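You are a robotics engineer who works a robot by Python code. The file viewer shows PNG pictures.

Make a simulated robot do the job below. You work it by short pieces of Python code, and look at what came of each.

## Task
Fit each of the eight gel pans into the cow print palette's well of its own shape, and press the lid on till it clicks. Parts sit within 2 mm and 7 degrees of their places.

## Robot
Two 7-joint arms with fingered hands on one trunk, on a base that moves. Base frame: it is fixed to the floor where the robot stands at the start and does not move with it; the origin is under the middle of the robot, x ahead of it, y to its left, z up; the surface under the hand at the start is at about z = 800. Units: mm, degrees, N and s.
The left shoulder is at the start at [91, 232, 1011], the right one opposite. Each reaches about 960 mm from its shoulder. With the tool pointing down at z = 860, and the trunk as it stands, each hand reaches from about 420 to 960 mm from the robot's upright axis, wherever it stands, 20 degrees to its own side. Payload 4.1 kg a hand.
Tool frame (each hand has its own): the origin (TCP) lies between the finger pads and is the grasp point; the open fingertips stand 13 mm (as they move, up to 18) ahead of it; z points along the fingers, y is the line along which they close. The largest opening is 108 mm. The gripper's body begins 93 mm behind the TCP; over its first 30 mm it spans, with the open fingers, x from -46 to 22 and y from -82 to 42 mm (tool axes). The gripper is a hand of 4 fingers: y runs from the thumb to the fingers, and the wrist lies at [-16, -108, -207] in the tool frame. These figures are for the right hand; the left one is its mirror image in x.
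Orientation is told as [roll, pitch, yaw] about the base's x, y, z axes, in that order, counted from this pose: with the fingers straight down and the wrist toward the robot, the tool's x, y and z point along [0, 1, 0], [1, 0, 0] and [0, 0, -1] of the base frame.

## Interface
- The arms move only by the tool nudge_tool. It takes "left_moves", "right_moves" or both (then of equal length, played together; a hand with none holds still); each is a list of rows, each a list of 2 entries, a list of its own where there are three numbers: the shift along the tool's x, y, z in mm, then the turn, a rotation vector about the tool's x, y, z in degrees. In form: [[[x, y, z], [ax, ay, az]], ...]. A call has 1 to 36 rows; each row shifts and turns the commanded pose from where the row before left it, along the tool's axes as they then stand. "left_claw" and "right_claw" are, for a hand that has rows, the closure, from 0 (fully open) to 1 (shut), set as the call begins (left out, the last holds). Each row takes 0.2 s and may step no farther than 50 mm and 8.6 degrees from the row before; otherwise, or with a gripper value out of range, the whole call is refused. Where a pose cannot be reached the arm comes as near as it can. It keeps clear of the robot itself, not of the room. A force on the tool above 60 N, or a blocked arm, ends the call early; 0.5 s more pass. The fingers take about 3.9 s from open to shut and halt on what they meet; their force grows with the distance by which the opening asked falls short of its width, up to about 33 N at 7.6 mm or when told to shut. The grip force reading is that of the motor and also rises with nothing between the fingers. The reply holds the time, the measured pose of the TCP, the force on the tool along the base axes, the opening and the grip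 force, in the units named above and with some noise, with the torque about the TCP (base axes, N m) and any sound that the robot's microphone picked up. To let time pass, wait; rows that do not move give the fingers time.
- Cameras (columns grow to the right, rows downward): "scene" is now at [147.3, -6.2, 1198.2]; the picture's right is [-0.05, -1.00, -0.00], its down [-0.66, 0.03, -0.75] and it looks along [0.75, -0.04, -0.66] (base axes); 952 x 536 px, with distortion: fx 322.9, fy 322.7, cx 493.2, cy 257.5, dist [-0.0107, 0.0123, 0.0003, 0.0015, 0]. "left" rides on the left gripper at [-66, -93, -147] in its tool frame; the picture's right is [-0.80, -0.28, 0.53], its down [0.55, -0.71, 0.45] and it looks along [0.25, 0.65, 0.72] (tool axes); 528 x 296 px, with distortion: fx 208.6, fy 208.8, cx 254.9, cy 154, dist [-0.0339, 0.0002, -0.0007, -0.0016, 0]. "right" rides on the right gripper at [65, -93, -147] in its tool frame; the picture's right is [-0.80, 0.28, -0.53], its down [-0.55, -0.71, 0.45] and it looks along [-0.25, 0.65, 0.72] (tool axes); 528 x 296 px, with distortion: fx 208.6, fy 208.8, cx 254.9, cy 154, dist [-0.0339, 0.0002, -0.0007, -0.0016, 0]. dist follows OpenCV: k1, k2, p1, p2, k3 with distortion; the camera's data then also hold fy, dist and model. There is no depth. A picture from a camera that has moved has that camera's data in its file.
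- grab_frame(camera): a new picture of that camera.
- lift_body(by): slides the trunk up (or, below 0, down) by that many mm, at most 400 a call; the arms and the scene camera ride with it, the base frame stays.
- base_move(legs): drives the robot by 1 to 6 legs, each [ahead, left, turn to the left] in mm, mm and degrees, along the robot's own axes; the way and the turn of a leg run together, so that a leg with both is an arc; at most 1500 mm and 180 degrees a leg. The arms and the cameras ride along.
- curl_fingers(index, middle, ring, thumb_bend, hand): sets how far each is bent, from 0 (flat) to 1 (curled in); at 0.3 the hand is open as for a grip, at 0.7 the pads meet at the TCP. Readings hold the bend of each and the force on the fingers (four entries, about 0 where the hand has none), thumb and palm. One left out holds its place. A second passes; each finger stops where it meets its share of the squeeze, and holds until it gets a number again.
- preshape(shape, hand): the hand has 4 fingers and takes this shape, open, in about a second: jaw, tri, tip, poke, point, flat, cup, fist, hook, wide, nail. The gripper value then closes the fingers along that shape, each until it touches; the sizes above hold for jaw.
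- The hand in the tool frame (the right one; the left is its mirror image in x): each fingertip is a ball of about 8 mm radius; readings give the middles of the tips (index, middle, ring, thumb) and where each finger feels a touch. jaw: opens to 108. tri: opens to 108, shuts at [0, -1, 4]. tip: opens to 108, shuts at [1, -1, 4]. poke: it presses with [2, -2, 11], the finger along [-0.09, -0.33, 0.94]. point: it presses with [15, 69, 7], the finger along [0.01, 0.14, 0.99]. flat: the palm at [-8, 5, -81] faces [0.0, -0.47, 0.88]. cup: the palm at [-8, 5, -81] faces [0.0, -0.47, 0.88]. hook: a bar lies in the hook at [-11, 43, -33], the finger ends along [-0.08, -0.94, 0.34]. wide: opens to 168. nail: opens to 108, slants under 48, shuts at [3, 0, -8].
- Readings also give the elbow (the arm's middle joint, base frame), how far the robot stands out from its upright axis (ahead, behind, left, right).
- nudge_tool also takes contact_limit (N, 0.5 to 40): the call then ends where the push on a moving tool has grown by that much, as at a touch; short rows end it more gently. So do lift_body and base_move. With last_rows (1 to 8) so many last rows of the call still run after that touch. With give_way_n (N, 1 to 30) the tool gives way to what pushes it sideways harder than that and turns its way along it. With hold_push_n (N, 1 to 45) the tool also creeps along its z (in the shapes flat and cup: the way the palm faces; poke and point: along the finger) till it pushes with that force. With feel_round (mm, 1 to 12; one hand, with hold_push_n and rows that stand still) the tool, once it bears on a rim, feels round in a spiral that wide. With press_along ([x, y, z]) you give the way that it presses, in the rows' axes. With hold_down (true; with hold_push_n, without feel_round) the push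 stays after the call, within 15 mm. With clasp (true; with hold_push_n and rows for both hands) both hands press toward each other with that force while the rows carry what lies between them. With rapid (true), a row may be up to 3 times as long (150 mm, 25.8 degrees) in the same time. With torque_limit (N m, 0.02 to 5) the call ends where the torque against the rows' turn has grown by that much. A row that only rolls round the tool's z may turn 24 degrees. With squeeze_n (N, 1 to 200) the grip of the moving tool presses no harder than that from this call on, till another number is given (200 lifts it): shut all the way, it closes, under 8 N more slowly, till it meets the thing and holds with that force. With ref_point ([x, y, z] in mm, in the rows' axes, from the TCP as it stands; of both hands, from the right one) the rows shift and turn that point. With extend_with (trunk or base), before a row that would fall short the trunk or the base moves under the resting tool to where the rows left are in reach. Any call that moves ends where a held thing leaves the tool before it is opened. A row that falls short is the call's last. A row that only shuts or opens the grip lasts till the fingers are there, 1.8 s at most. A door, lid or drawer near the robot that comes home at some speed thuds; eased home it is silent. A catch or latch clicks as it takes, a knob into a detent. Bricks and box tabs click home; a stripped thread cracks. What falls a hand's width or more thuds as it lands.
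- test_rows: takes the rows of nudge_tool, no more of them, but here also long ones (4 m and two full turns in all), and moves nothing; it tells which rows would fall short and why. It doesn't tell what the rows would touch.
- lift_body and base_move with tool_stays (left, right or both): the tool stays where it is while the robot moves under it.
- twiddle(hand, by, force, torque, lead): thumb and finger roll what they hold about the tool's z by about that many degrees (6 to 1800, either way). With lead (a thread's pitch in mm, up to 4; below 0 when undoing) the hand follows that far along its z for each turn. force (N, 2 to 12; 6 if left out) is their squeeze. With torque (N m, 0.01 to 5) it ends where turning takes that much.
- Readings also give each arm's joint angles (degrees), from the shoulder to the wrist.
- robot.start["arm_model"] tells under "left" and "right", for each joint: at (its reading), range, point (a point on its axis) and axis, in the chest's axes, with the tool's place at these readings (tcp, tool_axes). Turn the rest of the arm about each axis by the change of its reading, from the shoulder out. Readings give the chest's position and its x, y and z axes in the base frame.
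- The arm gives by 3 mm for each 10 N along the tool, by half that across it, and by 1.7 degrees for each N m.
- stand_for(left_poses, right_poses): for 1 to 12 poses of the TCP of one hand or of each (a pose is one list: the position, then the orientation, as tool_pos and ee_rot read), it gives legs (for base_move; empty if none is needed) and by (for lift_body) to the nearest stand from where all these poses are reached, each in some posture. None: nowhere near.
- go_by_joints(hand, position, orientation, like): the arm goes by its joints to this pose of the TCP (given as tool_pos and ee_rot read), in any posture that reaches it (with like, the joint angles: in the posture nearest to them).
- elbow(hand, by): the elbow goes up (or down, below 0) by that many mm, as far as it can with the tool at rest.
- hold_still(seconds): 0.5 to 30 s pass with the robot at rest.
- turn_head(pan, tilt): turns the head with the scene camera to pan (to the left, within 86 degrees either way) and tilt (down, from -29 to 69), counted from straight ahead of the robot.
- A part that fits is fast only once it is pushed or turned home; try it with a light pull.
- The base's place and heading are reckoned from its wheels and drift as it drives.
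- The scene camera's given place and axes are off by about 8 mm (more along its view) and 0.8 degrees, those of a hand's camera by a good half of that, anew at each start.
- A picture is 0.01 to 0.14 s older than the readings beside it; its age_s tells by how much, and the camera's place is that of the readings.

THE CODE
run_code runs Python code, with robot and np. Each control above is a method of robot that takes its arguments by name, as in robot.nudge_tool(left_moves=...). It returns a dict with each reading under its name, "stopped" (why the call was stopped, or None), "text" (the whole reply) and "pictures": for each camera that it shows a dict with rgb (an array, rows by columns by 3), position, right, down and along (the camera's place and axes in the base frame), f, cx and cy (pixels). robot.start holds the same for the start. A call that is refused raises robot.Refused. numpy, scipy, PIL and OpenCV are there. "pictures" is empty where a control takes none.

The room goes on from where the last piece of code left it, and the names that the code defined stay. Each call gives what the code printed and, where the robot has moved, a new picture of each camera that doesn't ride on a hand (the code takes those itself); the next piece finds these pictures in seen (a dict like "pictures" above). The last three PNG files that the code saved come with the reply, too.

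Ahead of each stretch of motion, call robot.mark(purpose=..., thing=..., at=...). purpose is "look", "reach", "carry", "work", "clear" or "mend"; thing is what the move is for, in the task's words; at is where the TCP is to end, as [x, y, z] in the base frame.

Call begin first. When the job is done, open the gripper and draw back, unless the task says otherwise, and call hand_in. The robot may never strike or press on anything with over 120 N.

Request:
begin()

```text
The code runs in /workdir/runs/start0.
time_s: 0.0
left_tool_pos: [688.2, 59.5, 1125.6]
left_ee_rot: [0.1, 0.1, 0.0]
left_wrist_force: [-0.9, -0.2, -0.5]
left_moment: [0.02, 0.02, -0.01]
left_gripper_width: 107.6
left_grasp_force: 0.0
left_shape: jaw
left_bend: [0.3, 0.3, 0.3, 0.3]
left_finger forces: [0.0, 0.0, 0.0, 0.1, 0.1, 0.0]
left_fingertips: [[-9.1, 61.5, 4.3], [9.8, 60.6, 3.8], [27.4, 62.3, 0.6], [7.2, -60.2, 2.0]]
left_joint angles: [98.7, 37.1, -43.6, 88.7, 66.2, -109.7, 62.5]
left_elbow: [449.2, 314.8, 1117.7]
right_tool_pos: [563.2, -371.6, 1125.6]
right_ee_rot: [0.0, 0.2, 0.1]
right_wrist_force: [0.5, 0.3, -0.8]
right_moment: [-0.03, 0.01, 0.03]
right_gripper_width: 108.1
right_grasp_force: 0.0
right_shape: jaw
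right_bend: [0.3, 0.3, 0.3, 0.3]
right_finger forces: [0.1, 0.0, 0.1, 0.0, 0.1, 0.1]
right_fingertips: [[9.5, 60.5, 4.6], [-9.9, 61.8, 3.8], [-27.5, 61.7, -0.1], [-7.4, -61.5, 1.8]]
right_joint angles: [75.6, 77.4, -19.6, 111.8, 86.3, -109.6, 48.0]
right_elbow: [291.3, -553.2, 1077.4]
trunk travel left (down, up): [-494.0, 446.0]
robot x, y, heading: [0.7, -0.9, -0.2]
stands out: [769.0, 289.0, 391.0, 636.0]
chest position: [5.0, -1.4, 986.6]
chest axes: [[1.0, 0.0, -0.0043], [0.0, 1.0, 0.0013], [0.0043, -0.0013, 1.0]]
head pan, tilt: [-2.9, 41.0]
at 0 s; pictures: scene
```

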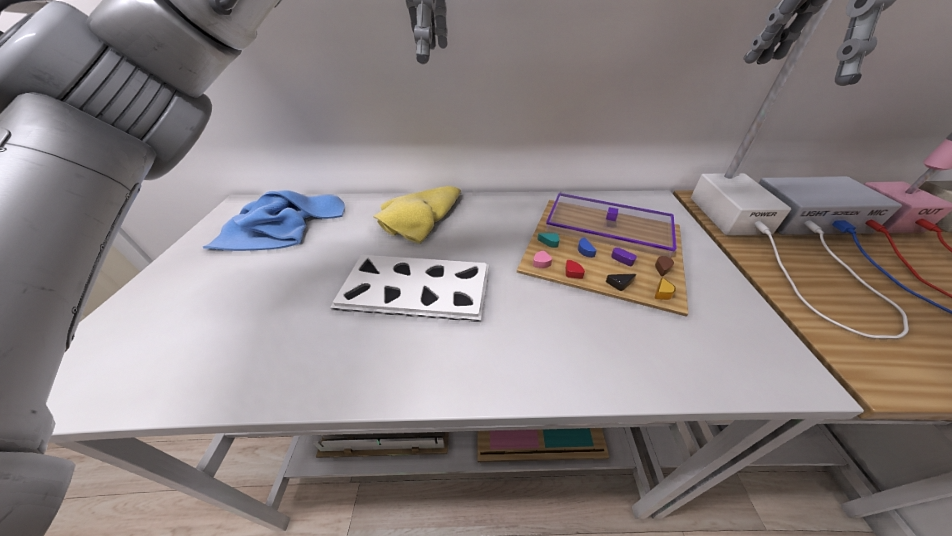

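```python
import cv2, json
from PIL import Image
print(robot.start.keys())
print(robot.start['arm_model'])
P={}
for c in ['scene','left','right']:
    r=robot.grab_frame(camera=c)
    p=r['pictures'][c]; P[c]=p
    print(c,{k:v for k,v in p.items() if k!='rgb'})
    print(r['text'])
def save(a,n,s=1):
    if s!=1: a=cv2.resize(a,None,fx=s,fy=s,interpolation=cv2.INTER_CUBIC)
    Image.fromarray(a).save(n)
save(P['scene']['rgb'][170:340,310:710],'s.png',4)
save(P['left']['rgb'],'l.png',3)
save(P['right']['rgb'],'r.png',3)
```

```text
dict_keys(['stopped', 'text', 'time_s', 'left_tool_pos', 'left_ee_rot', 'left_wrist_force', 'left_moment', 'left_gripper_width', 'left_grasp_force', 'left_shape', 'left_bend', 'left_finger forces', 'left_fingertips', 'left_joint angles', 'left_elbow', 'right_tool_pos', 'right_ee_rot', 'right_wrist_force', 'right_moment', 'right_gripper_width', 'right_grasp_force', 'right_shape', 'right_bend', 'right_finger forces', 'right_fingertips', 'right_joint angles', 'right_elbow', 'trunk travel left (down, up)', 'robot x, y, heading', 'stands out', 'chest position', 'chest axes', 'head pan, tilt', 'pictures', 'arm_model'])
{'left': {'at': [98.74, 37.11, -43.62, 88.74, 66.18, -109.7, 62.53], 'range': [[-66.0, 170.0], [-23.0, 147.0], [-147.0, 147.0], [2.0, 144.0], [-164.0, 164.0], [-115.0, 115.0], [-172.0, 172.0]], 'point': [[65.8, 167.0, 0.4], [87.2, 233.2, 24.3], [193.8, 265.8, 52.0], [446.3, 315.3, 133.1], [490.4, 236.7, 196.7], [567.8, 79.5, 351.4], [601.3, 79.4, 307.7]], 'axis': [[0.0013, -0.9557, -0.2943], [-0.156, -0.2908, 0.944], [-0.9282, -0.2837, -0.2408], [0.3522, -0.4608, -0.8146], [-0.1406, 0.8345, -0.5328], [-0.7043, -0.4625, -0.5385], [-0.6077, 0.0008, 0.7941]], 'slides': [False, False, False, False, False, False, False], 'tcp': [677.6, 63.0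, 145.2], 'tool_axes': [[-0.0006, 1.0, -0.0015], [1.0, 0.0007, 0.0074], [0.0074, -0.0015, -1.0]]}, 'right': {'at': [75.61, 77.36, -19.6, 111.84, 86.28, -109.6, 47.97], 'range': [[-66.0, 170.0], [-23.0, 147.0], [-147.0, 147.0], [2.0, 144.0], [-164.0, 164.0], [-115.0, 115.0], [-172.0, 172.0]], 'point': [[65.8, -164.4, 0.8], [86.8, -233.1, 16.6], [142.0, -332.5, 32.9], [287.2, -551.4, 94.6], [338.7, -497.9, 176.1], [443.7, -384.0, 351.1], [477.2, -384.1, 307.4]], 'axis': [[-0.0013, -0.955, 0.2968], [-0.2445, -0.2875, -0.9261], [0.4812, -0.8651, 0.1415], [-0.711, -0.2908, 0.6402], [0.2969, 0.7012, 0.6482], [0.5899, -0.6684, 0.453], [0.6078, -0.0017, -0.7941]], 'slides': [False, False, False, False, False, False, False], 'tcp': [553.5, -368.3, 144.9], 'tool_axes': [[-0.0001, 1.0, -0.0022], [1.0, 0.0001, 0.0075], [0.0075, -0.0022, -1.0]]}}
scene {'position': array([ 147.3,   -6.2, 1198.2]), 'right': array([-0.0509, -0.9987, -0.0011]), 'down': array([-0.6589,  0.0344, -0.7514]), 'along': array([ 0.7505, -0.0375, -0.6598]), 'f': 322.9, 'cx': 493.2, 'cy': 257.5, 'fy': 322.7, 'dist': array([-0.0107,  0.0123,  0.0003,  0.0015,  0.    ]), 'model': 'radial', 'age_s': 0.034}
taken
left {'position': array([ 593.8,   -5.5, 1274. ]), 'right': array([-0.2833, -0.7971, -0.5332]), 'down': array([-0.7061,  0.5497, -0.4465]), 'along': array([ 0.649 ,  0.25  , -0.7185]), 'f': 208.6, 'cx': 254.9, 'cy': 154.0, 'fy': 208.8, 'dist': array([-0.0339,  0.0002, -0.0007, -0.0016,  0.    ]), 'model': 'radial', 'age_s': 0.052}
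taken
right {'position': array([ 471.6, -306.5, 1272.6]), 'right': array([ 0.2827, -0.7988,  0.5311]), 'down': array([-0.7066, -0.5478, -0.4479]), 'along': array([ 0.6487, -0.2487, -0.7192]), 'f': 208.6, 'cx': 254.9, 'cy': 154.0, 'fy': 208.8, 'dist': array([-0.0339,  0.0002, -0.0007, -0.0016,  0.    ]), 'model': 'radial', 'age_s': 0.036}
taken
at 0 s; pictures: s.png, l.png, r.png
```

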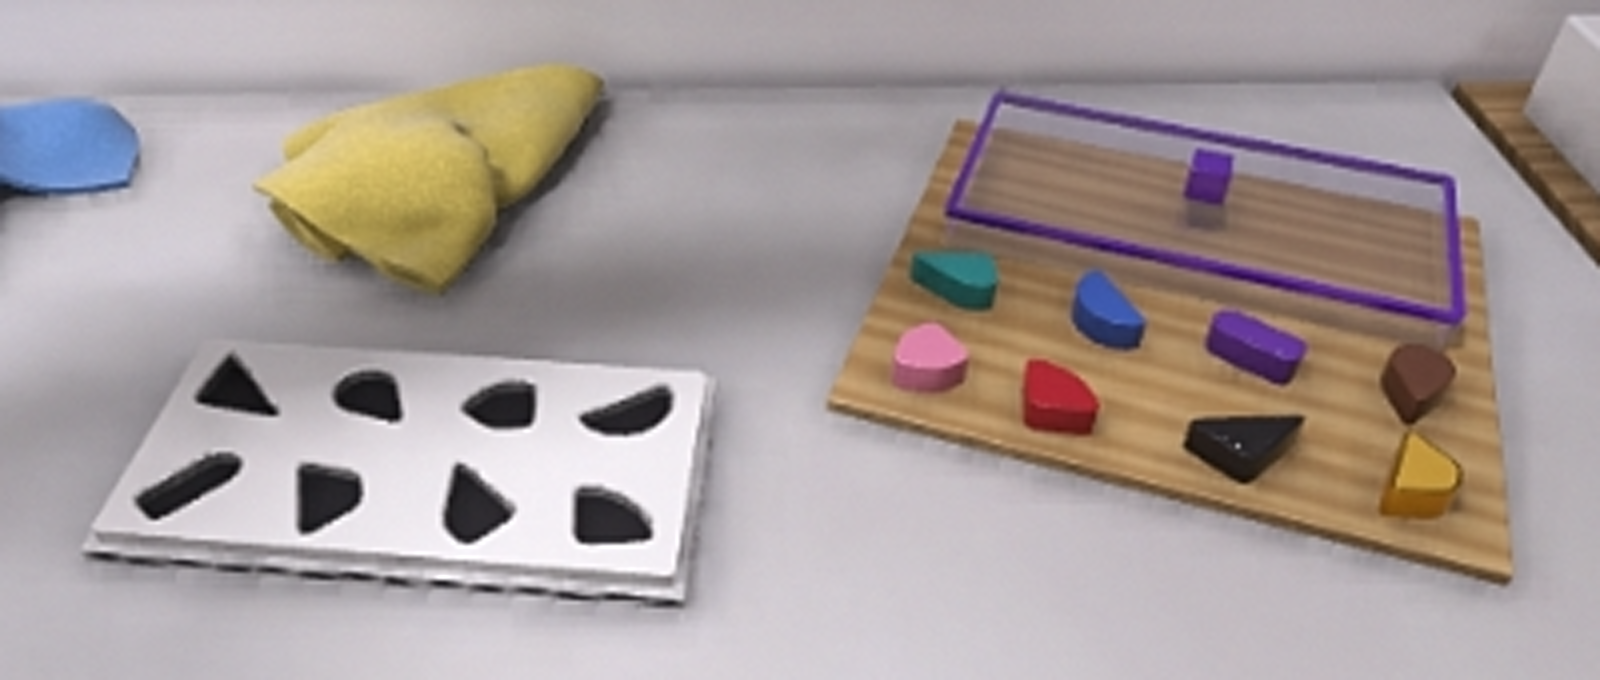

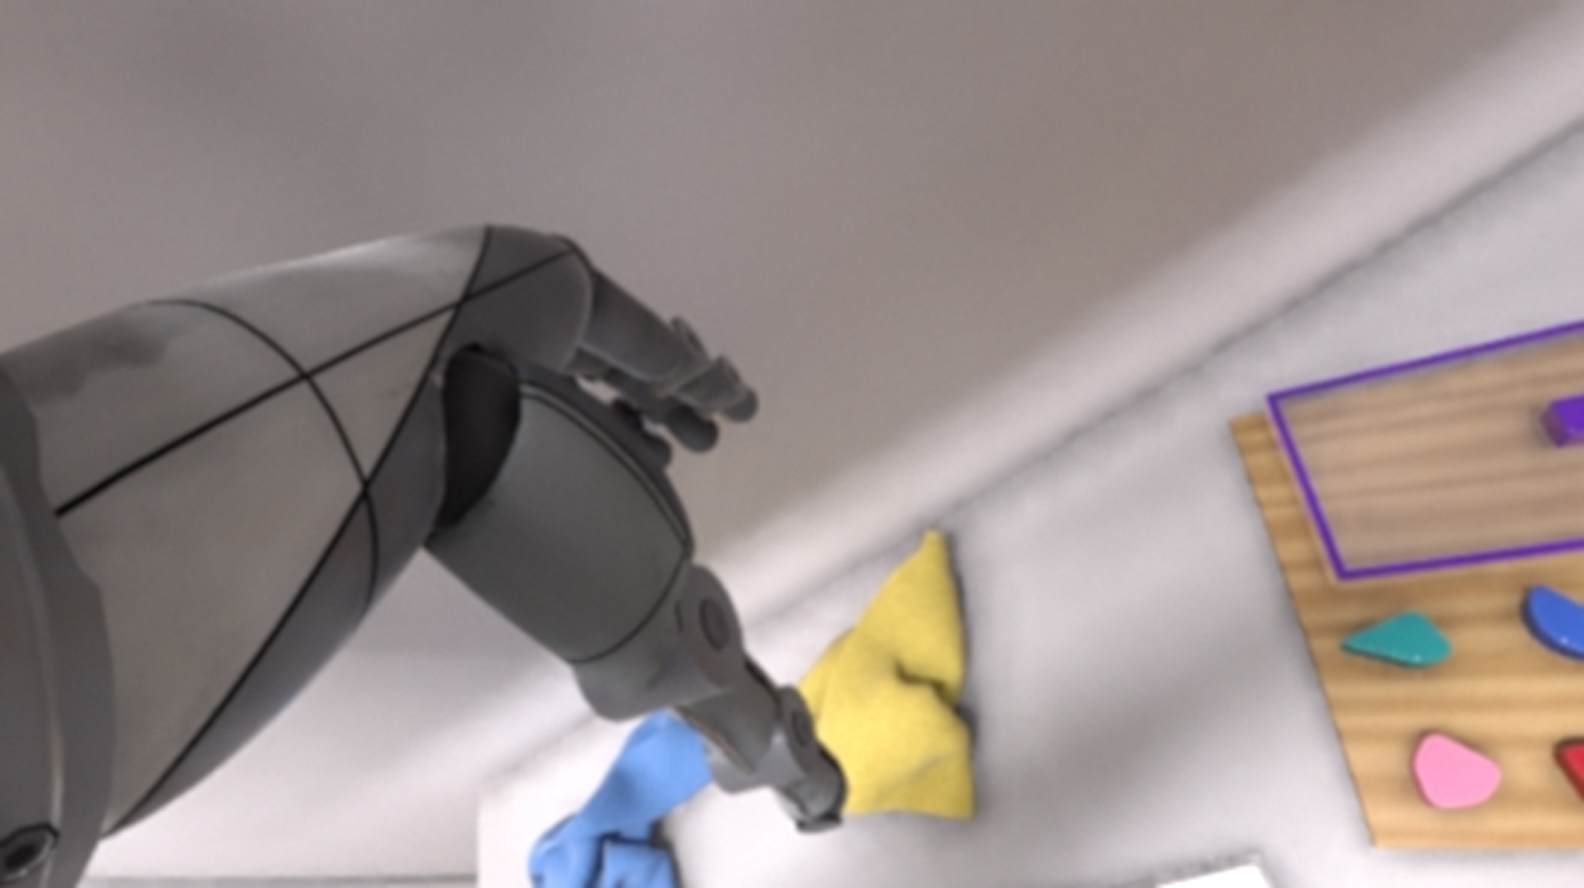

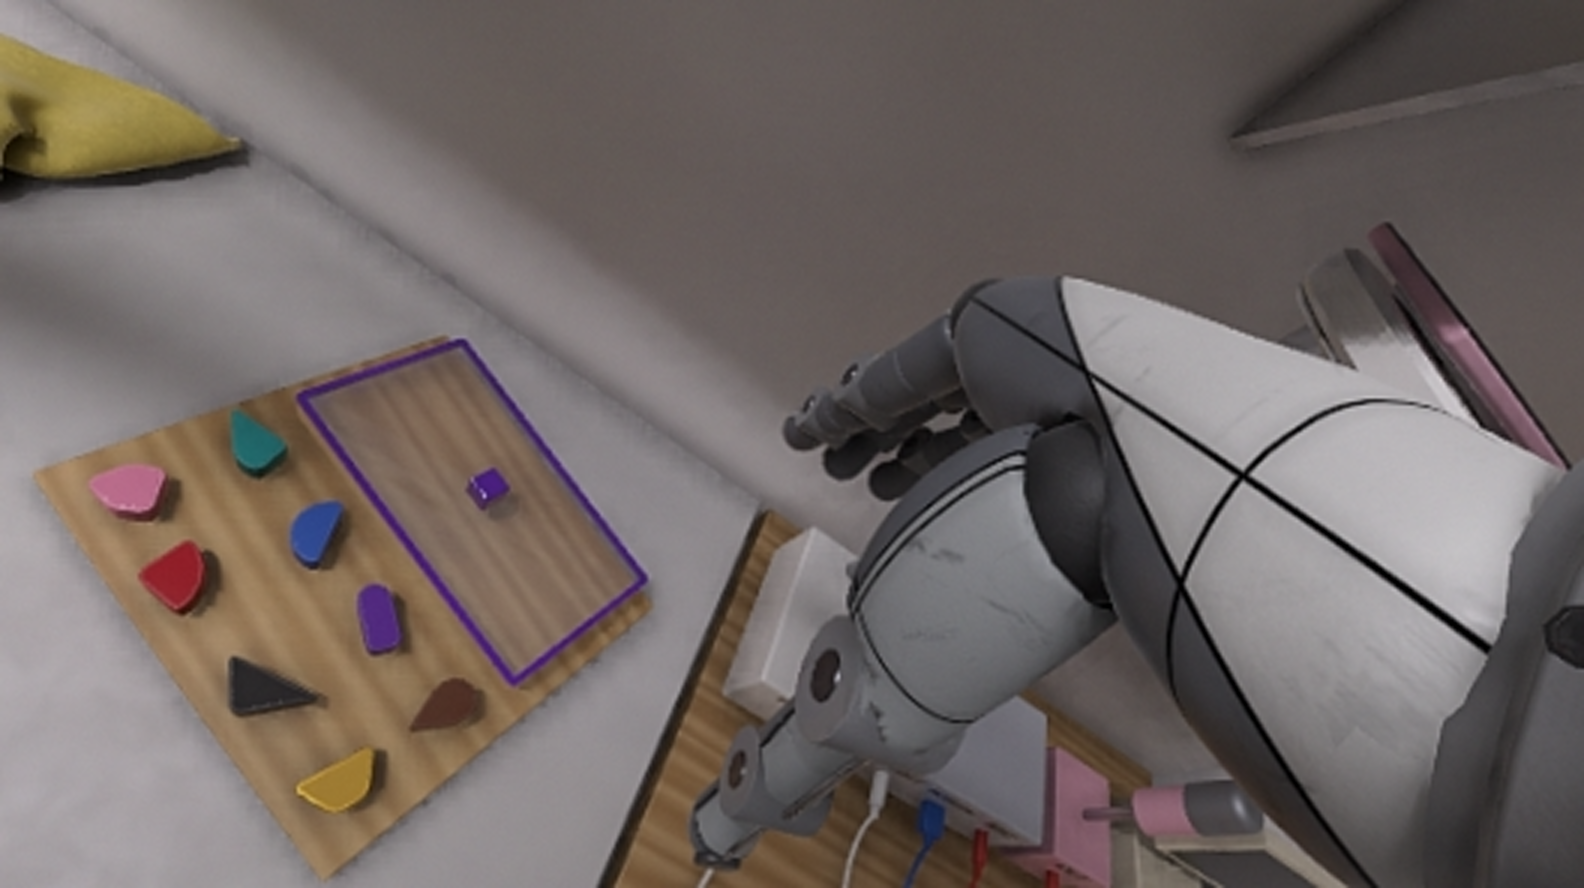

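```python
from scipy.spatial.transform import Rotation as Rot
from scipy.optimize import least_squares
import time
def grab(c,n=6):
    acc=None
    for i in range(n):
        p=robot.grab_frame(camera=c)['pictures'][c]
        if acc is None: acc=dict(p); acc['rgb']=p['rgb'].astype(np.float32); 
        else:
            acc['rgb']+=p['rgb']
            for k in ['position','right','down','along']: acc[k]=acc[k]+p[k]
    acc['rgb']/=n
    for k in ['position','right','down','along']: acc[k]=acc[k]/n
    acc['cam']=c
    return acc
def camR(p):
    R=np.array([p['right'],p['down'],p['along']]).T
    u,s,vt=np.linalg.svd(R); return u@vt
def proj(p,X):
    X=np.asarray(X,float); q=(X-p['position'])@camR(p)
    x=q[...,0]/q[...,2]; y=q[...,1]/q[...,2]
    k1,k2,p1,p2,k3=p['dist']; r2=x*x+y*y; d=1+k1*r2+k2*r2*r2
    xd=x*d+2*p1*x*y+p2*(r2+2*x*x); yd=y*d+p1*(r2+2*y*y)+2*p2*x*y
    return np.stack([p['f']*xd+p['cx'],p['fy']*yd+p['cy']],-1)
def ray(p,uv):
    uv=np.asarray(uv,float); xd=(uv[...,0]-p['cx'])/p['f']; yd=(uv[...,1]-p['cy'])/p['fy']
    k1,k2,p1,p2,k3=p['dist']; x=xd.copy(); y=yd.copy()
    for i in range(20):
        r2=x*x+y*y; d=1+k1*r2+k2*r2*r2
        x,y=(xd-2*p1*x*y-p2*(r2+2*x*x))/d,(yd-p1*(r2+2*y*y)-2*p2*x*y)/d
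    v=np.stack([x,y,np.ones_like(x)],-1)@camR(p).T
    return v/np.linalg.norm(v,axis=-1,keepdims=True)
def onz(p,uv,z):
    v=ray(p,uv); t=(z-p['position'][2])/v[...,2]
    return p['position']+v*t[...,None]
def tri(obs):
    A=np.zeros((3,3)); b=np.zeros(3)
    for p,uv in obs:
        v=ray(p,uv); M=np.eye(3)-np.outer(v,v); A+=M; b+=M@p['position']
    X=np.linalg.solve(A,b)
    return X,[np.round(proj(p,X)-uv,1) for p,uv in obs]
def top(p,z,x0,x1,y0,y1,s=4,grid=20):
    xs=x1-np.arange(int((x1-x0)*s))/s; ys=y1-np.arange(int((y1-y0)*s))/s
    X,Y=np.meshgrid(xs,ys,indexing='ij')
    uv=proj(p,np.stack([X,Y,np.full_like(X,z)],-1)).astype(np.float32)
    im=np.clip(cv2.remap(p['rgb'].astype(np.float32),uv[...,0],uv[...,1],cv2.INTER_CUBIC),0,255).astype(np.uint8)
    if grid:
        for x in range(int(np.ceil(x0/grid)*grid),int(x1),grid):
            r=int((x1-x)*s); cv2.line(im,(0,r),(8,r),(255,0,0),1); cv2.putText(im,str(x),(10,r+4),0,0.4,(255,0,0),1)
        for y in range(int(np.ceil(y0/grid)*grid),int(y1),grid):
            c=int((y1-y)*s); cv2.line(im,(c,0),(c,8),(255,0,0),1); cv2.putText(im,str(y),(c-14,20),0,0.4,(255,0,0),1)
    return im
def save(a,n,s=1):
    if s!=1: a=cv2.resize(a,None,fx=s,fy=s,interpolation=cv2.INTER_CUBIC)
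    Image.fromarray(np.clip(a,0,255).astype(np.uint8)).save(n)
t=time.time()
S0=grab('scene');L0=grab('left');R0=grab('right')
print(time.time()-t)
sc=lambda u,v:np.array([310+(u+.5)/4-.5,170+(v+.5)/4-.5]); h=lambda u,v:np.array([(u+.5)/3-.5,(v+.5)/3-.5])
print('board NL',tri([(S0,sc(829,402)),(L0,h(1377,846)),(R0,h(36,473))]))
print('board NR',tri([(S0,sc(1511,575)),(R0,h(326,879))]))
print('board FL',tri([(S0,sc(957,121)),(L0,h(1230,421)),(R0,h(444,336))]))
print('lid NL',tri([(S0,sc(951,211)),(L0,h(1342,575)),(R0,h(302,399))]))
print('lid FL',tri([(S0,sc(1002,94)),(L0,h(1273,399)),(R0,h(461,343))]))
print('lid NR',tri([(S0,sc(1460,318)),(R0,h(514,682))]))
print('lid FR',tri([(S0,sc(1451,179)),(R0,h(644,579))]))
print('knob',tri([(S0,sc(1212,160)),(R0,h(492,484))]))
save(top(S0,815,440,640,-40,240,5),'a.png')
save(top(S0,822,460,800,-380,-40,3),'b.png')
save(top(R0,822,460,800,-380,-40,3),'c.png')
```

```text
9.967859983444214
board NL (array([564.9266459 , -68.39963397, 805.58286413]), [array([-0.5, -2.7]), array([-2.8, -0.3]), array([-0.2,  4. ])])
board NR (array([ 455.8083067 , -324.03596973,  797.95346268]), [array([-1.8, -0.8]), array([0.3, 1.7])])
board FL (array([ 799.50707962, -168.94876497,  806.32349303]), [array([-0.1, -2.6]), array([-1.9,  1.4]), array([0.5, 2.7])])
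lid NL (array([ 678.16775282, -141.38887293,  827.10377315]), [array([-0.2, -2.5]), array([-2.3,  1. ]), array([0.5, 2.9])])
lid FL (array([ 786.0808607 , -188.74802726,  830.85691701]), [array([-0.3, -2.5]), array([-1.7,  1.5]), array([0.6, 2.6])])
lid NR (array([ 587.13956759, -358.18949819,  819.32803624]), [array([-2., -1.]), array([0.5, 1.8])])
lid FR (array([ 699.57516557, -407.01300719,  819.51998303]), [array([-2. , -1.1]), array([0.5, 1.8])])
knob (array([ 691.40103934, -272.24479204,  841.45394634]), [array([-1.6, -1.3]), array([0.4, 1.9])])
at 0 s; pictures: a.png, b.png, c.png
```

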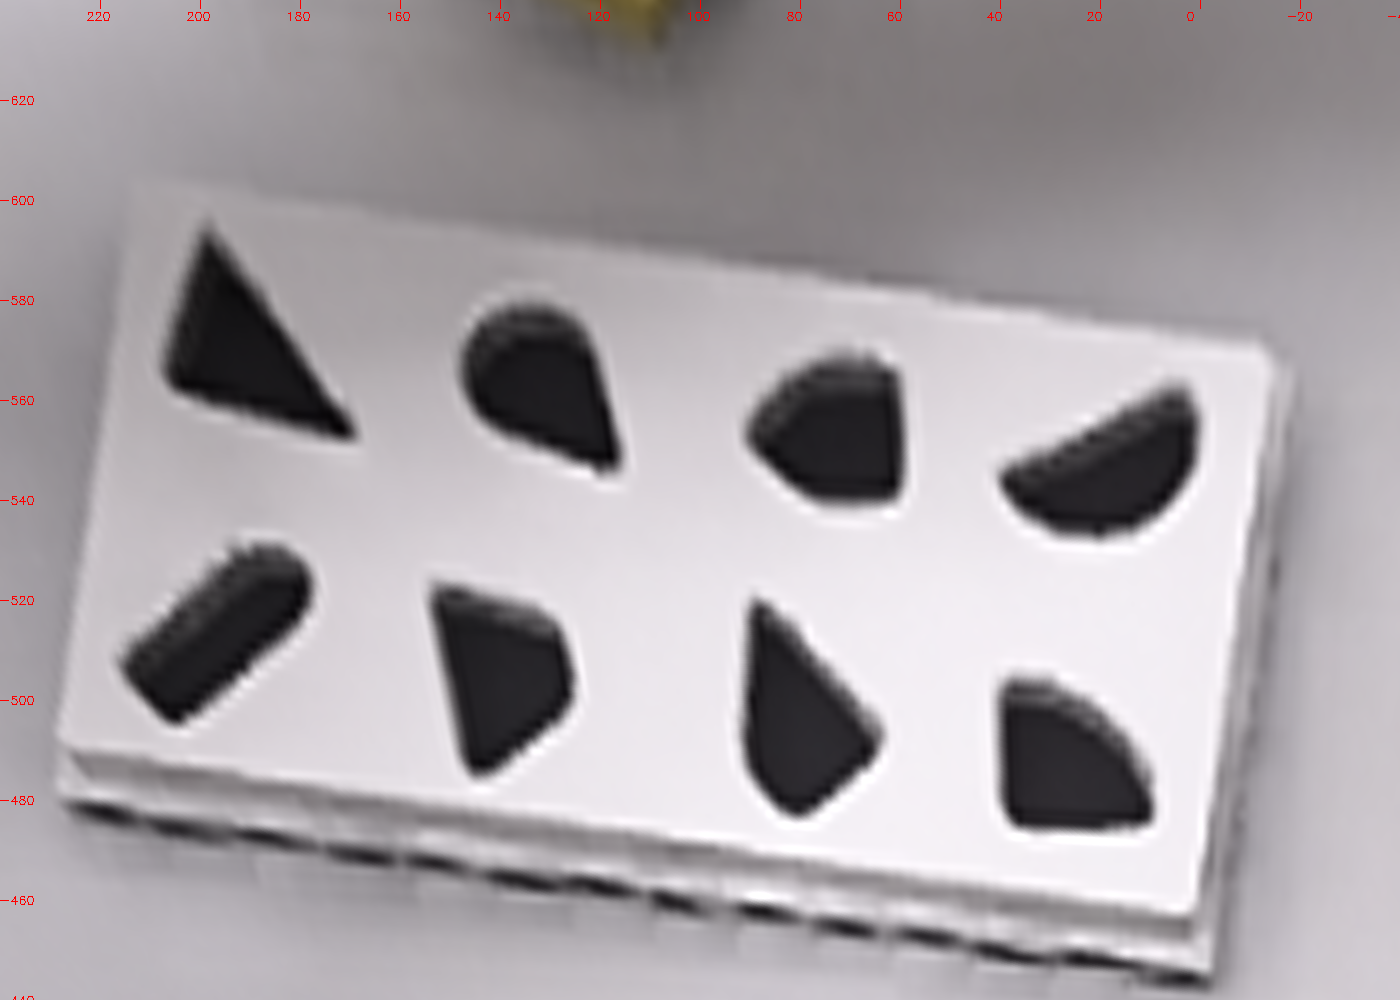

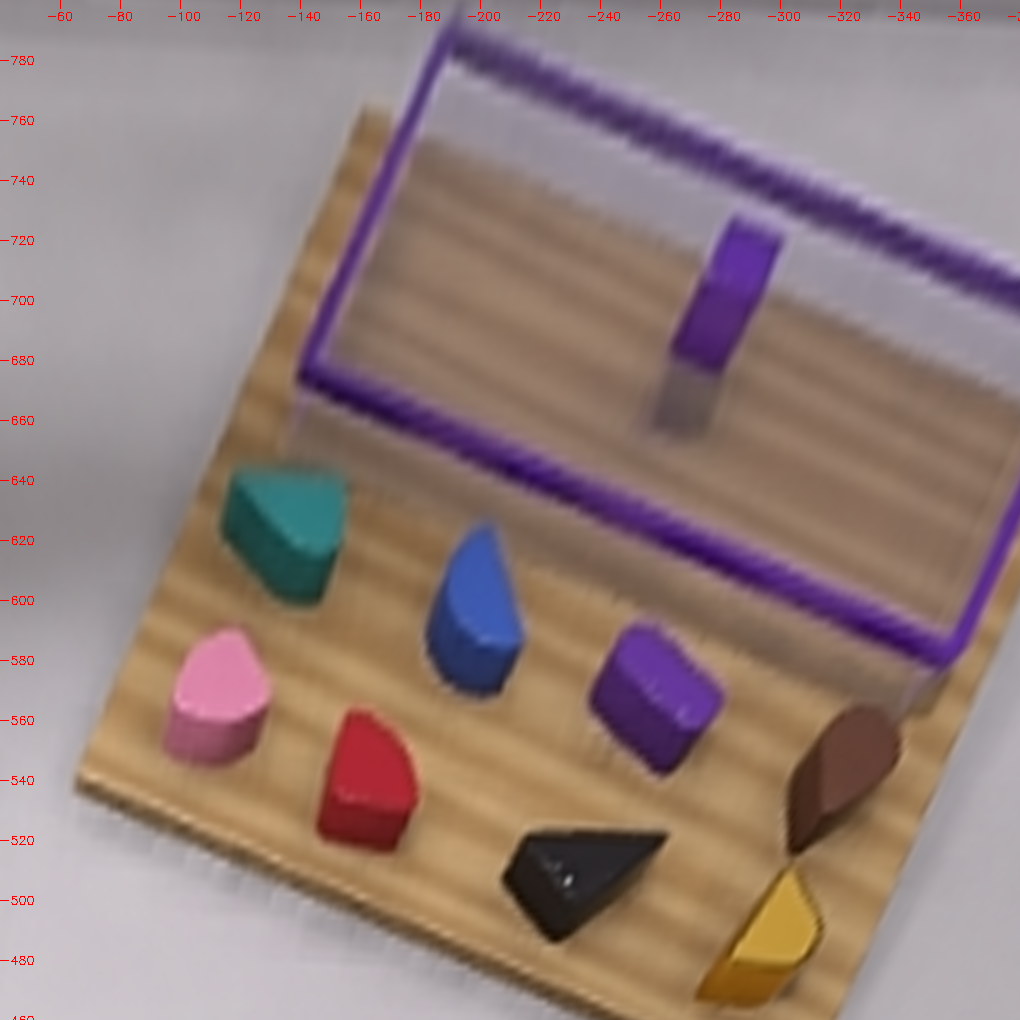

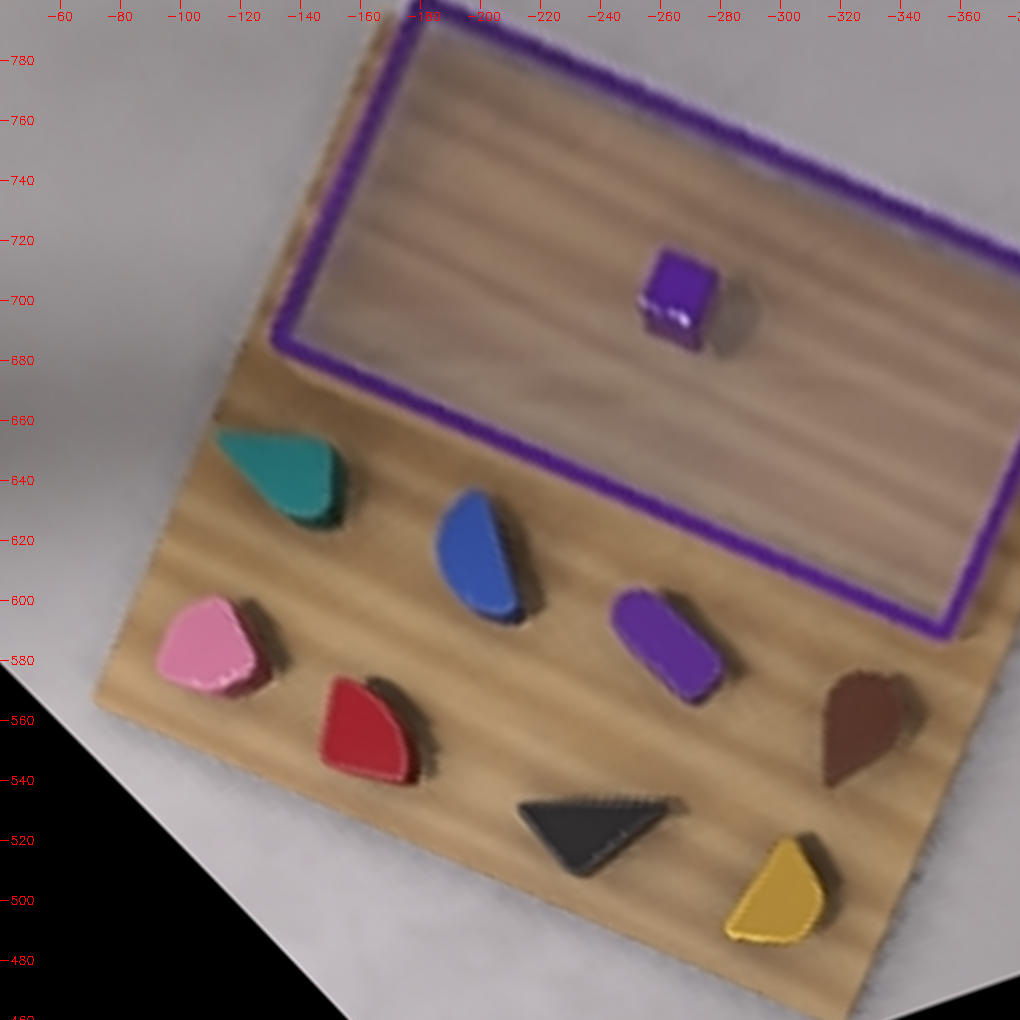

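```python
RB=np.array([[0,1,0],[1,0,0],[0,0,-1.]]).T
def Rt(rpy): return Rot.from_euler('xyz',rpy,degrees=True).as_matrix()@RB
def rpy_of(R): return Rot.from_matrix(R@RB.T).as_euler('xyz',degrees=True)
last=robot.start
def pose(hand='right',r=None):
    r=r or last
    return np.array(r[hand+'_tool_pos'],float),Rt(r[hand+'_ee_rot'])
def rel(p0,Ra,p1,Rb):
    return [ (Ra.T@(np.array(p1)-p0)).tolist(), np.degrees(Rot.from_matrix(Ra.T@Rb).as_rotvec()).tolist()]
p0,Ra=pose()
r=robot.test_rows(right_moves=[rel(p0,Ra,[513,196,825],Rt([0,0,0]))])
print(r)
r=robot.grab_frame(camera='right'); print(r.keys())
print(robot.stand_for(right_poses=[[513,196,825,0,0,0],[570,192,825,0,0,0],[500,-300,820,0,0,0]]))
```

```text
{'stopped': None, 'text': 'every row is in reach\nright fingertips at the last pose, as now bent (base frame): [[575.0, 206.0, 822.0], [576.0, 187.0, 822.0], [576.0, 169.0, 826.0], [453.0, 191.0, 823.0]]', 'every row is in reach': '', 'right fingertips at the last pose, as now bent (base frame)': [[575.0, 206.0, 822.0], [576.0, 187.0, 822.0], [576.0, 169.0, 826.0], [453.0, 191.0, 823.0]], 'pictures': {}}
dict_keys(['stopped', 'text', 'taken', 'pictures'])
{'stopped': None, 'text': 'legs: []\nby: 0.0', 'legs': [], 'by': 0.0, 'pictures': {}}
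at 0 s; pictures: scene
```

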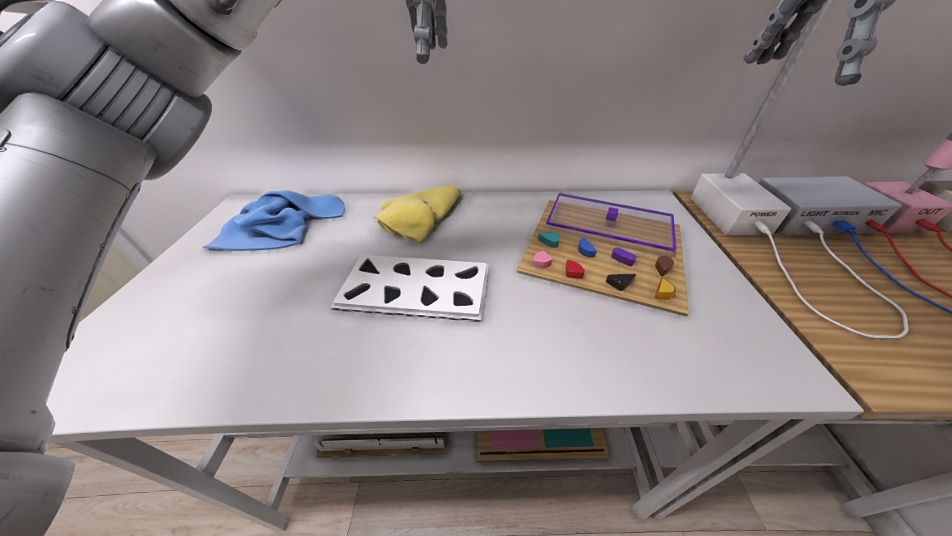

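```python
pans0=dict(black=(524,-236),brown=(557,-326),pink=(582,-110),blue=(613,-198),purple=(584,-262),yellow=(500,-301),teal=(642,-137),red=(553,-161))
wells0=dict(black=(570,192),brown=(563,131),pink=(554,73),blue=(545,18),purple=(513,196),yellow=(505,140),teal=(495,80),red=(488,27))
for nm,xy in [('P yellow',pans0['yellow']),('P teal',pans0['teal']),('P purple',pans0['purple']),('W purple',wells0['purple']),('W black',wells0['black']),('W red',wells0['red']),('W blue',wells0['blue'])]:
    out=[]
    for yaw in range(-100,161,20):
        pm=np.array([xy[0],xy[1],830.]);Rm=Rt([0,0,20])
        r=robot.test_rows(right_moves=[rel(p0,Ra,pm,Rm),rel(pm,Rm,pm,Rt([0,0,yaw]))])
        ok='every row is in reach' in r['text']
        out.append(f"{yaw}:{'ok' if ok else 'X'}")
        if not ok and nm=='W purple': print(yaw,r['text'][:300])
    print(nm,' '.join(out))
```

```text
P yellow -100:X -80:X -60:X -40:X -20:X 0:X 20:ok 40:ok 60:ok 80:ok 100:ok 120:ok 140:ok 160:ok
P teal -100:ok -80:ok -60:ok -40:ok -20:ok 0:ok 20:ok 40:ok 60:ok 80:ok 100:ok 120:ok 140:ok 160:ok
P purple -100:ok -80:ok -60:ok -40:ok -20:ok 0:ok 20:ok 40:ok 60:ok 80:ok 100:ok 120:ok 140:ok 160:ok
-100 right hand would fall short: row 2 (row 2: the arm would meet the other arm; short by 0.0 mm and 79.0 degrees; no clear posture reaches the last pose from here; it does with the base 71.0 mm ahead and 71.0 to the left; it does with the tool turned by [12.0, 9.0, 0.0] degrees about the base axes; wit
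-80 right hand would fall short: row 2 (row 2: the arm would meet the other arm; short by 0.0 mm and 58.0 degrees; no clear posture reaches the last pose from here; it does with the base 0.0 mm ahead and 100.0 to the left; it does with the tool turned by [30.0, 5.0, 0.0] degrees about the base axes; wit
-60 right hand would fall short: row 2 (row 2: the arm would meet the other arm; short by 0.0 mm and 38.0 degrees; the last pose is in reach with the trunk moved by 50.0 mm; with extend_with the robot looks for a place from which the rows are in reach)
right fingertips at the last pose, as now bent (bas
-40 right hand would fall short: row 2 (row 2: the arm would meet the other arm; short by 0.0 mm and 19.0 degrees; the last pose is in reach with the trunk moved by 50.0 mm; with extend_with the robot looks for a place from which the rows are in reach)
right fingertips at the last pose, as now bent (bas
W purple -100:X -80:X -60:X -40:X -20:ok 0:ok 20:ok 40:ok 60:ok 80:ok 100:ok 120:ok 140:ok 160:ok
W black -100:X -80:X -60:ok -40:ok -20:ok 0:ok 20:ok 40:ok 60:ok 80:ok 100:ok 120:ok 140:ok 160:ok
W red -100:X -80:ok -60:ok -40:ok -20:ok 0:ok 20:ok 40:ok 60:ok 80:ok 100:ok 120:ok 140:ok 160:ok
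W blue -100:ok -80:ok -60:ok -40:ok -20:ok 0:ok 20:ok 40:ok 60:ok 80:ok 100:ok 120:ok 140:ok 160:ok
at 0 s; pictures: scene
```

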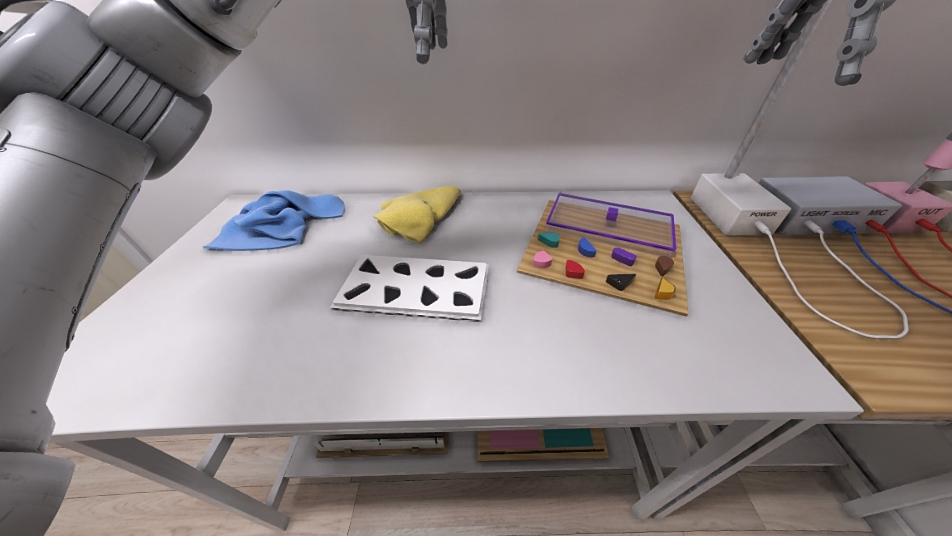

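```python
MOUNT={}
for hnd,pp in [('left',L0),('right',R0)]:
    p_,R_=pose(hnd,robot.start)
    MOUNT[hnd]=(R_.T@(pp['position']-p_),R_.T@camR(pp))
    print(hnd,MOUNT[hnd])
def virt(hnd,pos,R):
    q=dict(L0 if hnd=='left' else R0); t,M=MOUNT[hnd]; C=R@M
    q['position']=np.array(pos)+R@t; q['right'],q['down'],q['along']=C.T
    return q
pal=np.array([[492,228,815],[604,213,815],[571,-14,815],[457,1,815]])
pl,Rl=pose('left')
for pos,rpy in [([600,390,930],[0,0,-50]),([600,380,930],[0,0,-60]),([620,370,940],[0,0,-70]),([600,370,940],[0,0,-65])]:
    q=virt('left',pos,Rt(rpy)); print(pos,rpy,q['position'].round(),proj(q,pal).round().tolist())
    print(robot.test_rows(left_moves=[rel(pl,Rl,pos,Rt(rpy))])['text'])
for nm,yaw in [('brown',132),('yellow',103),('black',100)]:
    pm=np.array([*wells0[nm],880.])
    print(nm,robot.test_rows(right_moves=[rel(p0,Ra,[550,-200,880],Rt([0,0,60])),rel(np.array([550,-200,880.]),Rt([0,0,60]),pm,Rt([0,0,yaw]))])['text'][:200])
# noise of the camera pose readings
for i in range(4):
    p=robot.grab_frame(camera='right')['pictures']['right']; print(p['position'],p['along'])
```

```text
left (array([ -64.74118222,  -94.65886295, -148.34823555]), array([[-0.79803953,  0.54886908,  0.24874816],
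       [-0.28238736, -0.70528093,  0.65025855],
       [ 0.53234415,  0.44868869,  0.71783575]]))
right (array([  65.25977293,  -91.998808  , -146.67975785]), array([[-0.79926925, -0.54659223, -0.24981112],
       [ 0.27939499, -0.70598466,  0.65078729],
       [-0.5320781 ,  0.4503583 ,  0.71698696]]))
[600, 390, 930] [0, 0, -50] [ 490.  421. 1078.] [[410.0, 111.0], [325.0, 109.0], [362.0, 10.0], [439.0, -9.0]]
every row is in reach
left fingertips at the last pose, as now bent (base frame): [[630.0, 339.0, 927.0], [645.0, 351.0, 927.0], [659.0, 362.0, 931.0], [564.0, 443.0, 928.0]]
[600, 380, 930] [0, 0, -60] [ 497.  430. 1078.] [[385.0, 109.0], [306.0, 117.0], [326.0, 25.0], [390.0, 3.0]]
every row is in reach
left fingertips at the last pose, as now bent (base frame): [[621.0, 324.0, 927.0], [637.0, 334.0, 927.0], [653.0, 342.0, 931.0], [573.0, 438.0, 928.0]]
[620, 370, 940] [0, 0, -70] [ 527.  437. 1088.] [[380.0, 108.0], [304.0, 126.0], [305.0, 41.0], [362.0, 16.0]]
every row is in reach
left fingertips at the last pose, as now bent (base frame): [[630.0, 311.0, 937.0], [648.0, 318.0, 937.0], [665.0, 323.0, 941.0], [604.0, 431.0, 938.0]]
[600, 370, 940] [0, 0, -65] [ 501.  428. 1088.] [[376.0, 116.0], [300.0, 128.0], [312.0, 39.0], [371.0, 16.0]]
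every row is in reach
left fingertips at the last pose, as now bent (base frame): [[616.0, 312.0, 937.0], [633.0, 320.0, 937.0], [649.0, 327.0, 941.0], [578.0, 430.0, 938.0]]
brown right hand would fall short: row 2 (row 2: the arm would meet the other arm; short by 30.0 mm and 7.0 degrees; the last pose is in reach with the trunk moved by 50.0 mm; with extend_with the robot loo
yellow every row is in reach
right fingertips at the last pose, as now bent (base frame): [[483.0, 199.0, 877.0], [501.0, 204.0, 877.0], [519.0, 208.0, 881.0], [526.0, 83.0, 879.0]]
black right hand would fall short: row 2 (row 2: the arm would meet the other arm; short by 52.0 mm and 5.0 degrees; the last pose is in reach with the trunk moved by 50.0 mm; with extend_with the robot loo
[ 471.6 -306.5 1272.6] [ 0.6487 -0.2487 -0.7192]
[ 471.6 -306.5 1272.6] [ 0.6487 -0.2487 -0.7192]
[ 471.6 -306.5 1272.6] [ 0.6487 -0.2487 -0.7192]
[ 471.6 -306.5 1272.6] [ 0.6487 -0.2487 -0.7192]
at 0 s; pictures: scene
```

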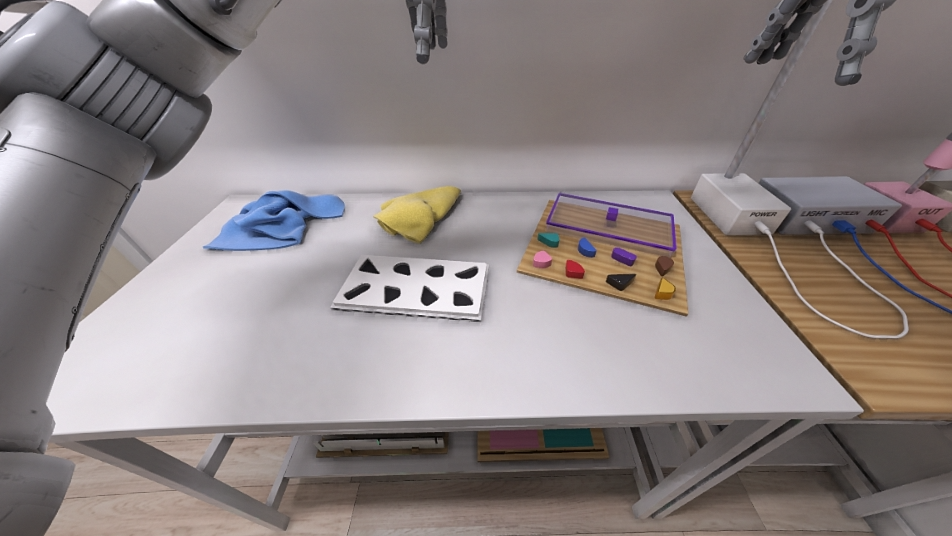

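```python
from scipy.spatial.transform import Slerp
CMD={'left':pose('left',robot.start),'right':pose('right',robot.start)}
LOG=[]
def path(p0,R0_,wps,v=38,w=7.5,n=None,blend=25):
    """wps: list of (pos,R). returns the poses per row, corners rounded, eased"""
    Ps=[np.array(p0,float)]+[np.array(a,float) for a,b in wps]; Rs=[R0_]+[b for a,b in wps]
    d=[max(np.linalg.norm(Ps[i+1]-Ps[i])/v,np.degrees(Rot.from_matrix(Rs[i].T@Rs[i+1]).magnitude())/w,1e-3) for i in range(len(wps))]
    T=np.r_[0,np.cumsum(d)]; sl=Slerp(T,Rot.from_matrix(np.array(Rs)))
    if n is None:
        n=1
        while sum(min(1,(i+.7)/2,(n-i-.4)/2) for i in range(n))<T[-1]: n+=1
    sp=np.array([min(1,(i+.7)/2,(n-i-.4)/2) for i in range(n)]); ts=np.minimum(np.cumsum(sp)/sp.sum()*T[-1],T[-1])
    Pa=np.array(Ps); f=lambda t:np.array([np.interp(t,T,Pa[:,k]) for k in range(3)])
    out=[]
    for t in ts:
        b=min(blend/v,t,T[-1]-t)
        out.append((np.mean([f(t+b*u) for u in np.linspace(-1,1,9)],0),sl(t).as_matrix()))
    return out
def rows_of(p,R,poses):
    rows=[]
    for q,Q in poses: rows.append(rel(p,R,q,Q)); p,R=q,Q
    return rows
def show(r,hand='right'):
    print('t',r['time_s'],'stop',r['stopped'],'|',*[f"{k}={r.get(hand+'_'+k)}" for k in ['tool_pos','ee_rot','wrist_force','gripper_width','grasp_force','finger forces','fingertips']])
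    for k in r:
        if k not in robot.start: print('  ',k,r[k])
def done(r):
    global last
    last=r; LOG.append({k:v for k,v in r.items() if k!='pictures'}); show(r); return r
tgt=np.array([497,-300,925.]);Rg=Rt([0,0,59])
robot.mark(purpose='reach',thing='yellow gel pan',at=[497,-300,820])
r=done(robot.preshape(shape='tri',hand='right'))
pr=path(*CMD['right'],[(tgt,Rg)],n=13); pl_=path(*CMD['left'],[([610,390,950],Rt([0,0,-55]))],n=13)
rr=rows_of(*CMD['right'],pr); rl=rows_of(*CMD['left'],pl_)
t=robot.test_rows(left_moves=rl,right_moves=rr)['text'];print(t)
if 'every row' in t:
    r=done(robot.nudge_tool(left_moves=rl,right_moves=rr,right_claw=0.65)); CMD['right']=pr[-1]; CMD['left']=pl_[-1]
    print(r['text']); print(r['pictures'].keys())
    S1=grab('scene',4);L1=grab('left',4);R1=grab('right',4)
    save(L1['rgb'],'l.png',3);save(R1['rgb'],'r.png',3)
```

```text
t 0.9 stop None | tool_pos=[563.5, -371.8, 1125.5] ee_rot=[0.1, 0.2, 0.1] wrist_force=[0.2, 0.7, 0.6] gripper_width=105.3 grasp_force=0.0 finger forces=[0.0, 0.0, 0.0, 0.0, 0.1, 0.1] fingertips=[[9.7, 60.8, 4.0], [-9.9, 61.8, 3.8], [-26.8, -7.7, -57.4], [-7.4, -61.5, 1.8]]
every row is in reach
left fingertips at the last pose, as now bent (base frame): [[636.0, 336.0, 946.0], [651.0, 347.0, 946.0], [666.0, 357.0, 951.0], [579.0, 446.0, 948.0]]
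right fingertips at the last pose, as now bent (base frame): [[520.0, -241.0, 922.0], [537.0, -250.0, 922.0], [515.0, -319.0, 984.0], [471.0, -354.0, 923.0]]
t 4.7 stop None | tool_pos=[497.3, -299.5, 926.0] ee_rot=[0.0, -0.1, 58.8] wrist_force=[0.1, 0.0, 1.1] gripper_width=38.9 grasp_force=0.1 finger forces=[0.1, 0.0, 0.0, 0.0, 0.1, 0.0] fingertips=[[9.7, 25.8, 4.6], [-10.0, 25.4, 4.4], [-27.0, -6.9, -60.1], [-3.0, -27.7, 3.0]]
   left joints allow a turn about the tool's z of [140.0, -210.0]
   right joints allow a turn about the tool's z of [50.0, -180.0]
time_s: 4.7
left_tool_pos: [607.0, 391.9, 951.9]
left_ee_rot: [0.1, -0.2, -55.2]
left_wrist_force: [0.3, -0.2, -0.2]
left_moment: [-0.05, -0.01, -0.01]
left_gripper_width: 107.6
left_grasp_force: 0.1
left_shape: jaw
left_bend: [0.3, 0.3, 0.3, 0.3]
left_finger forces: [0.0, 0.0, 0.0, 0.0, 0.1, 0.1]
left_fingertips: [[-9.1, 61.5, 4.3], [9.6, 62.1, 3.7], [27.4, 62.3, 0.6], [7.2, -60.2, 2.0]]
left_joint angles: [52.9, 77.7, -18.9, 101.0, 106.7, -85.0, -17.3]
left_elbow: [264.5, 580.6, 998.6]
right_tool_pos: [497.3, -299.5, 926.0]
right_ee_rot: [0.0, -0.1, 58.8]
right_wrist_force: [0.1, 0.0, 1.1]
right_moment: [-0.02, -0.02, 0.0]
right_gripper_width: 38.9
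right_grasp_force: 0.1
right_shape: tri
right_bend: [0.56, 0.56, 0.95, 0.55]
right_finger forces: [0.1, 0.0, 0.0, 0.0, 0.1, 0.0]
right_fingertips: [[9.7, 25.8, 4.6], [-10.0, 25.4, 4.4], [-27.0, -6.9, -60.1], [-3.0, -27.7, 3.0]]
right_joint angles: [38.7, 82.6, -7.1, 129.3, 108.4, -76.8, -1.3]
right_elbow: [212.0, -601.2, 994.0]
left joints allow a turn about the tool's z of: [140.0, -210.0]
right joints allow a turn about the tool's z of: [50.0, -180.0]
trunk travel left (down, up): [-494.0, 446.0]
robot x, y, heading: [0.7, -0.9, -0.2]
stands out: [681.0, 289.0, 656.0, 678.0]
chest position: [2.9, 0.6, 987.0]
chest axes: [[1.0, 0.0, -0.0032], [0.0, 1.0, -0.0001], [0.0032, 0.0001, 1.0]]
head pan, tilt: [-2.9, 41.0]
dict_keys([])
at 5 s; pictures: scene, l.png, r.png
```

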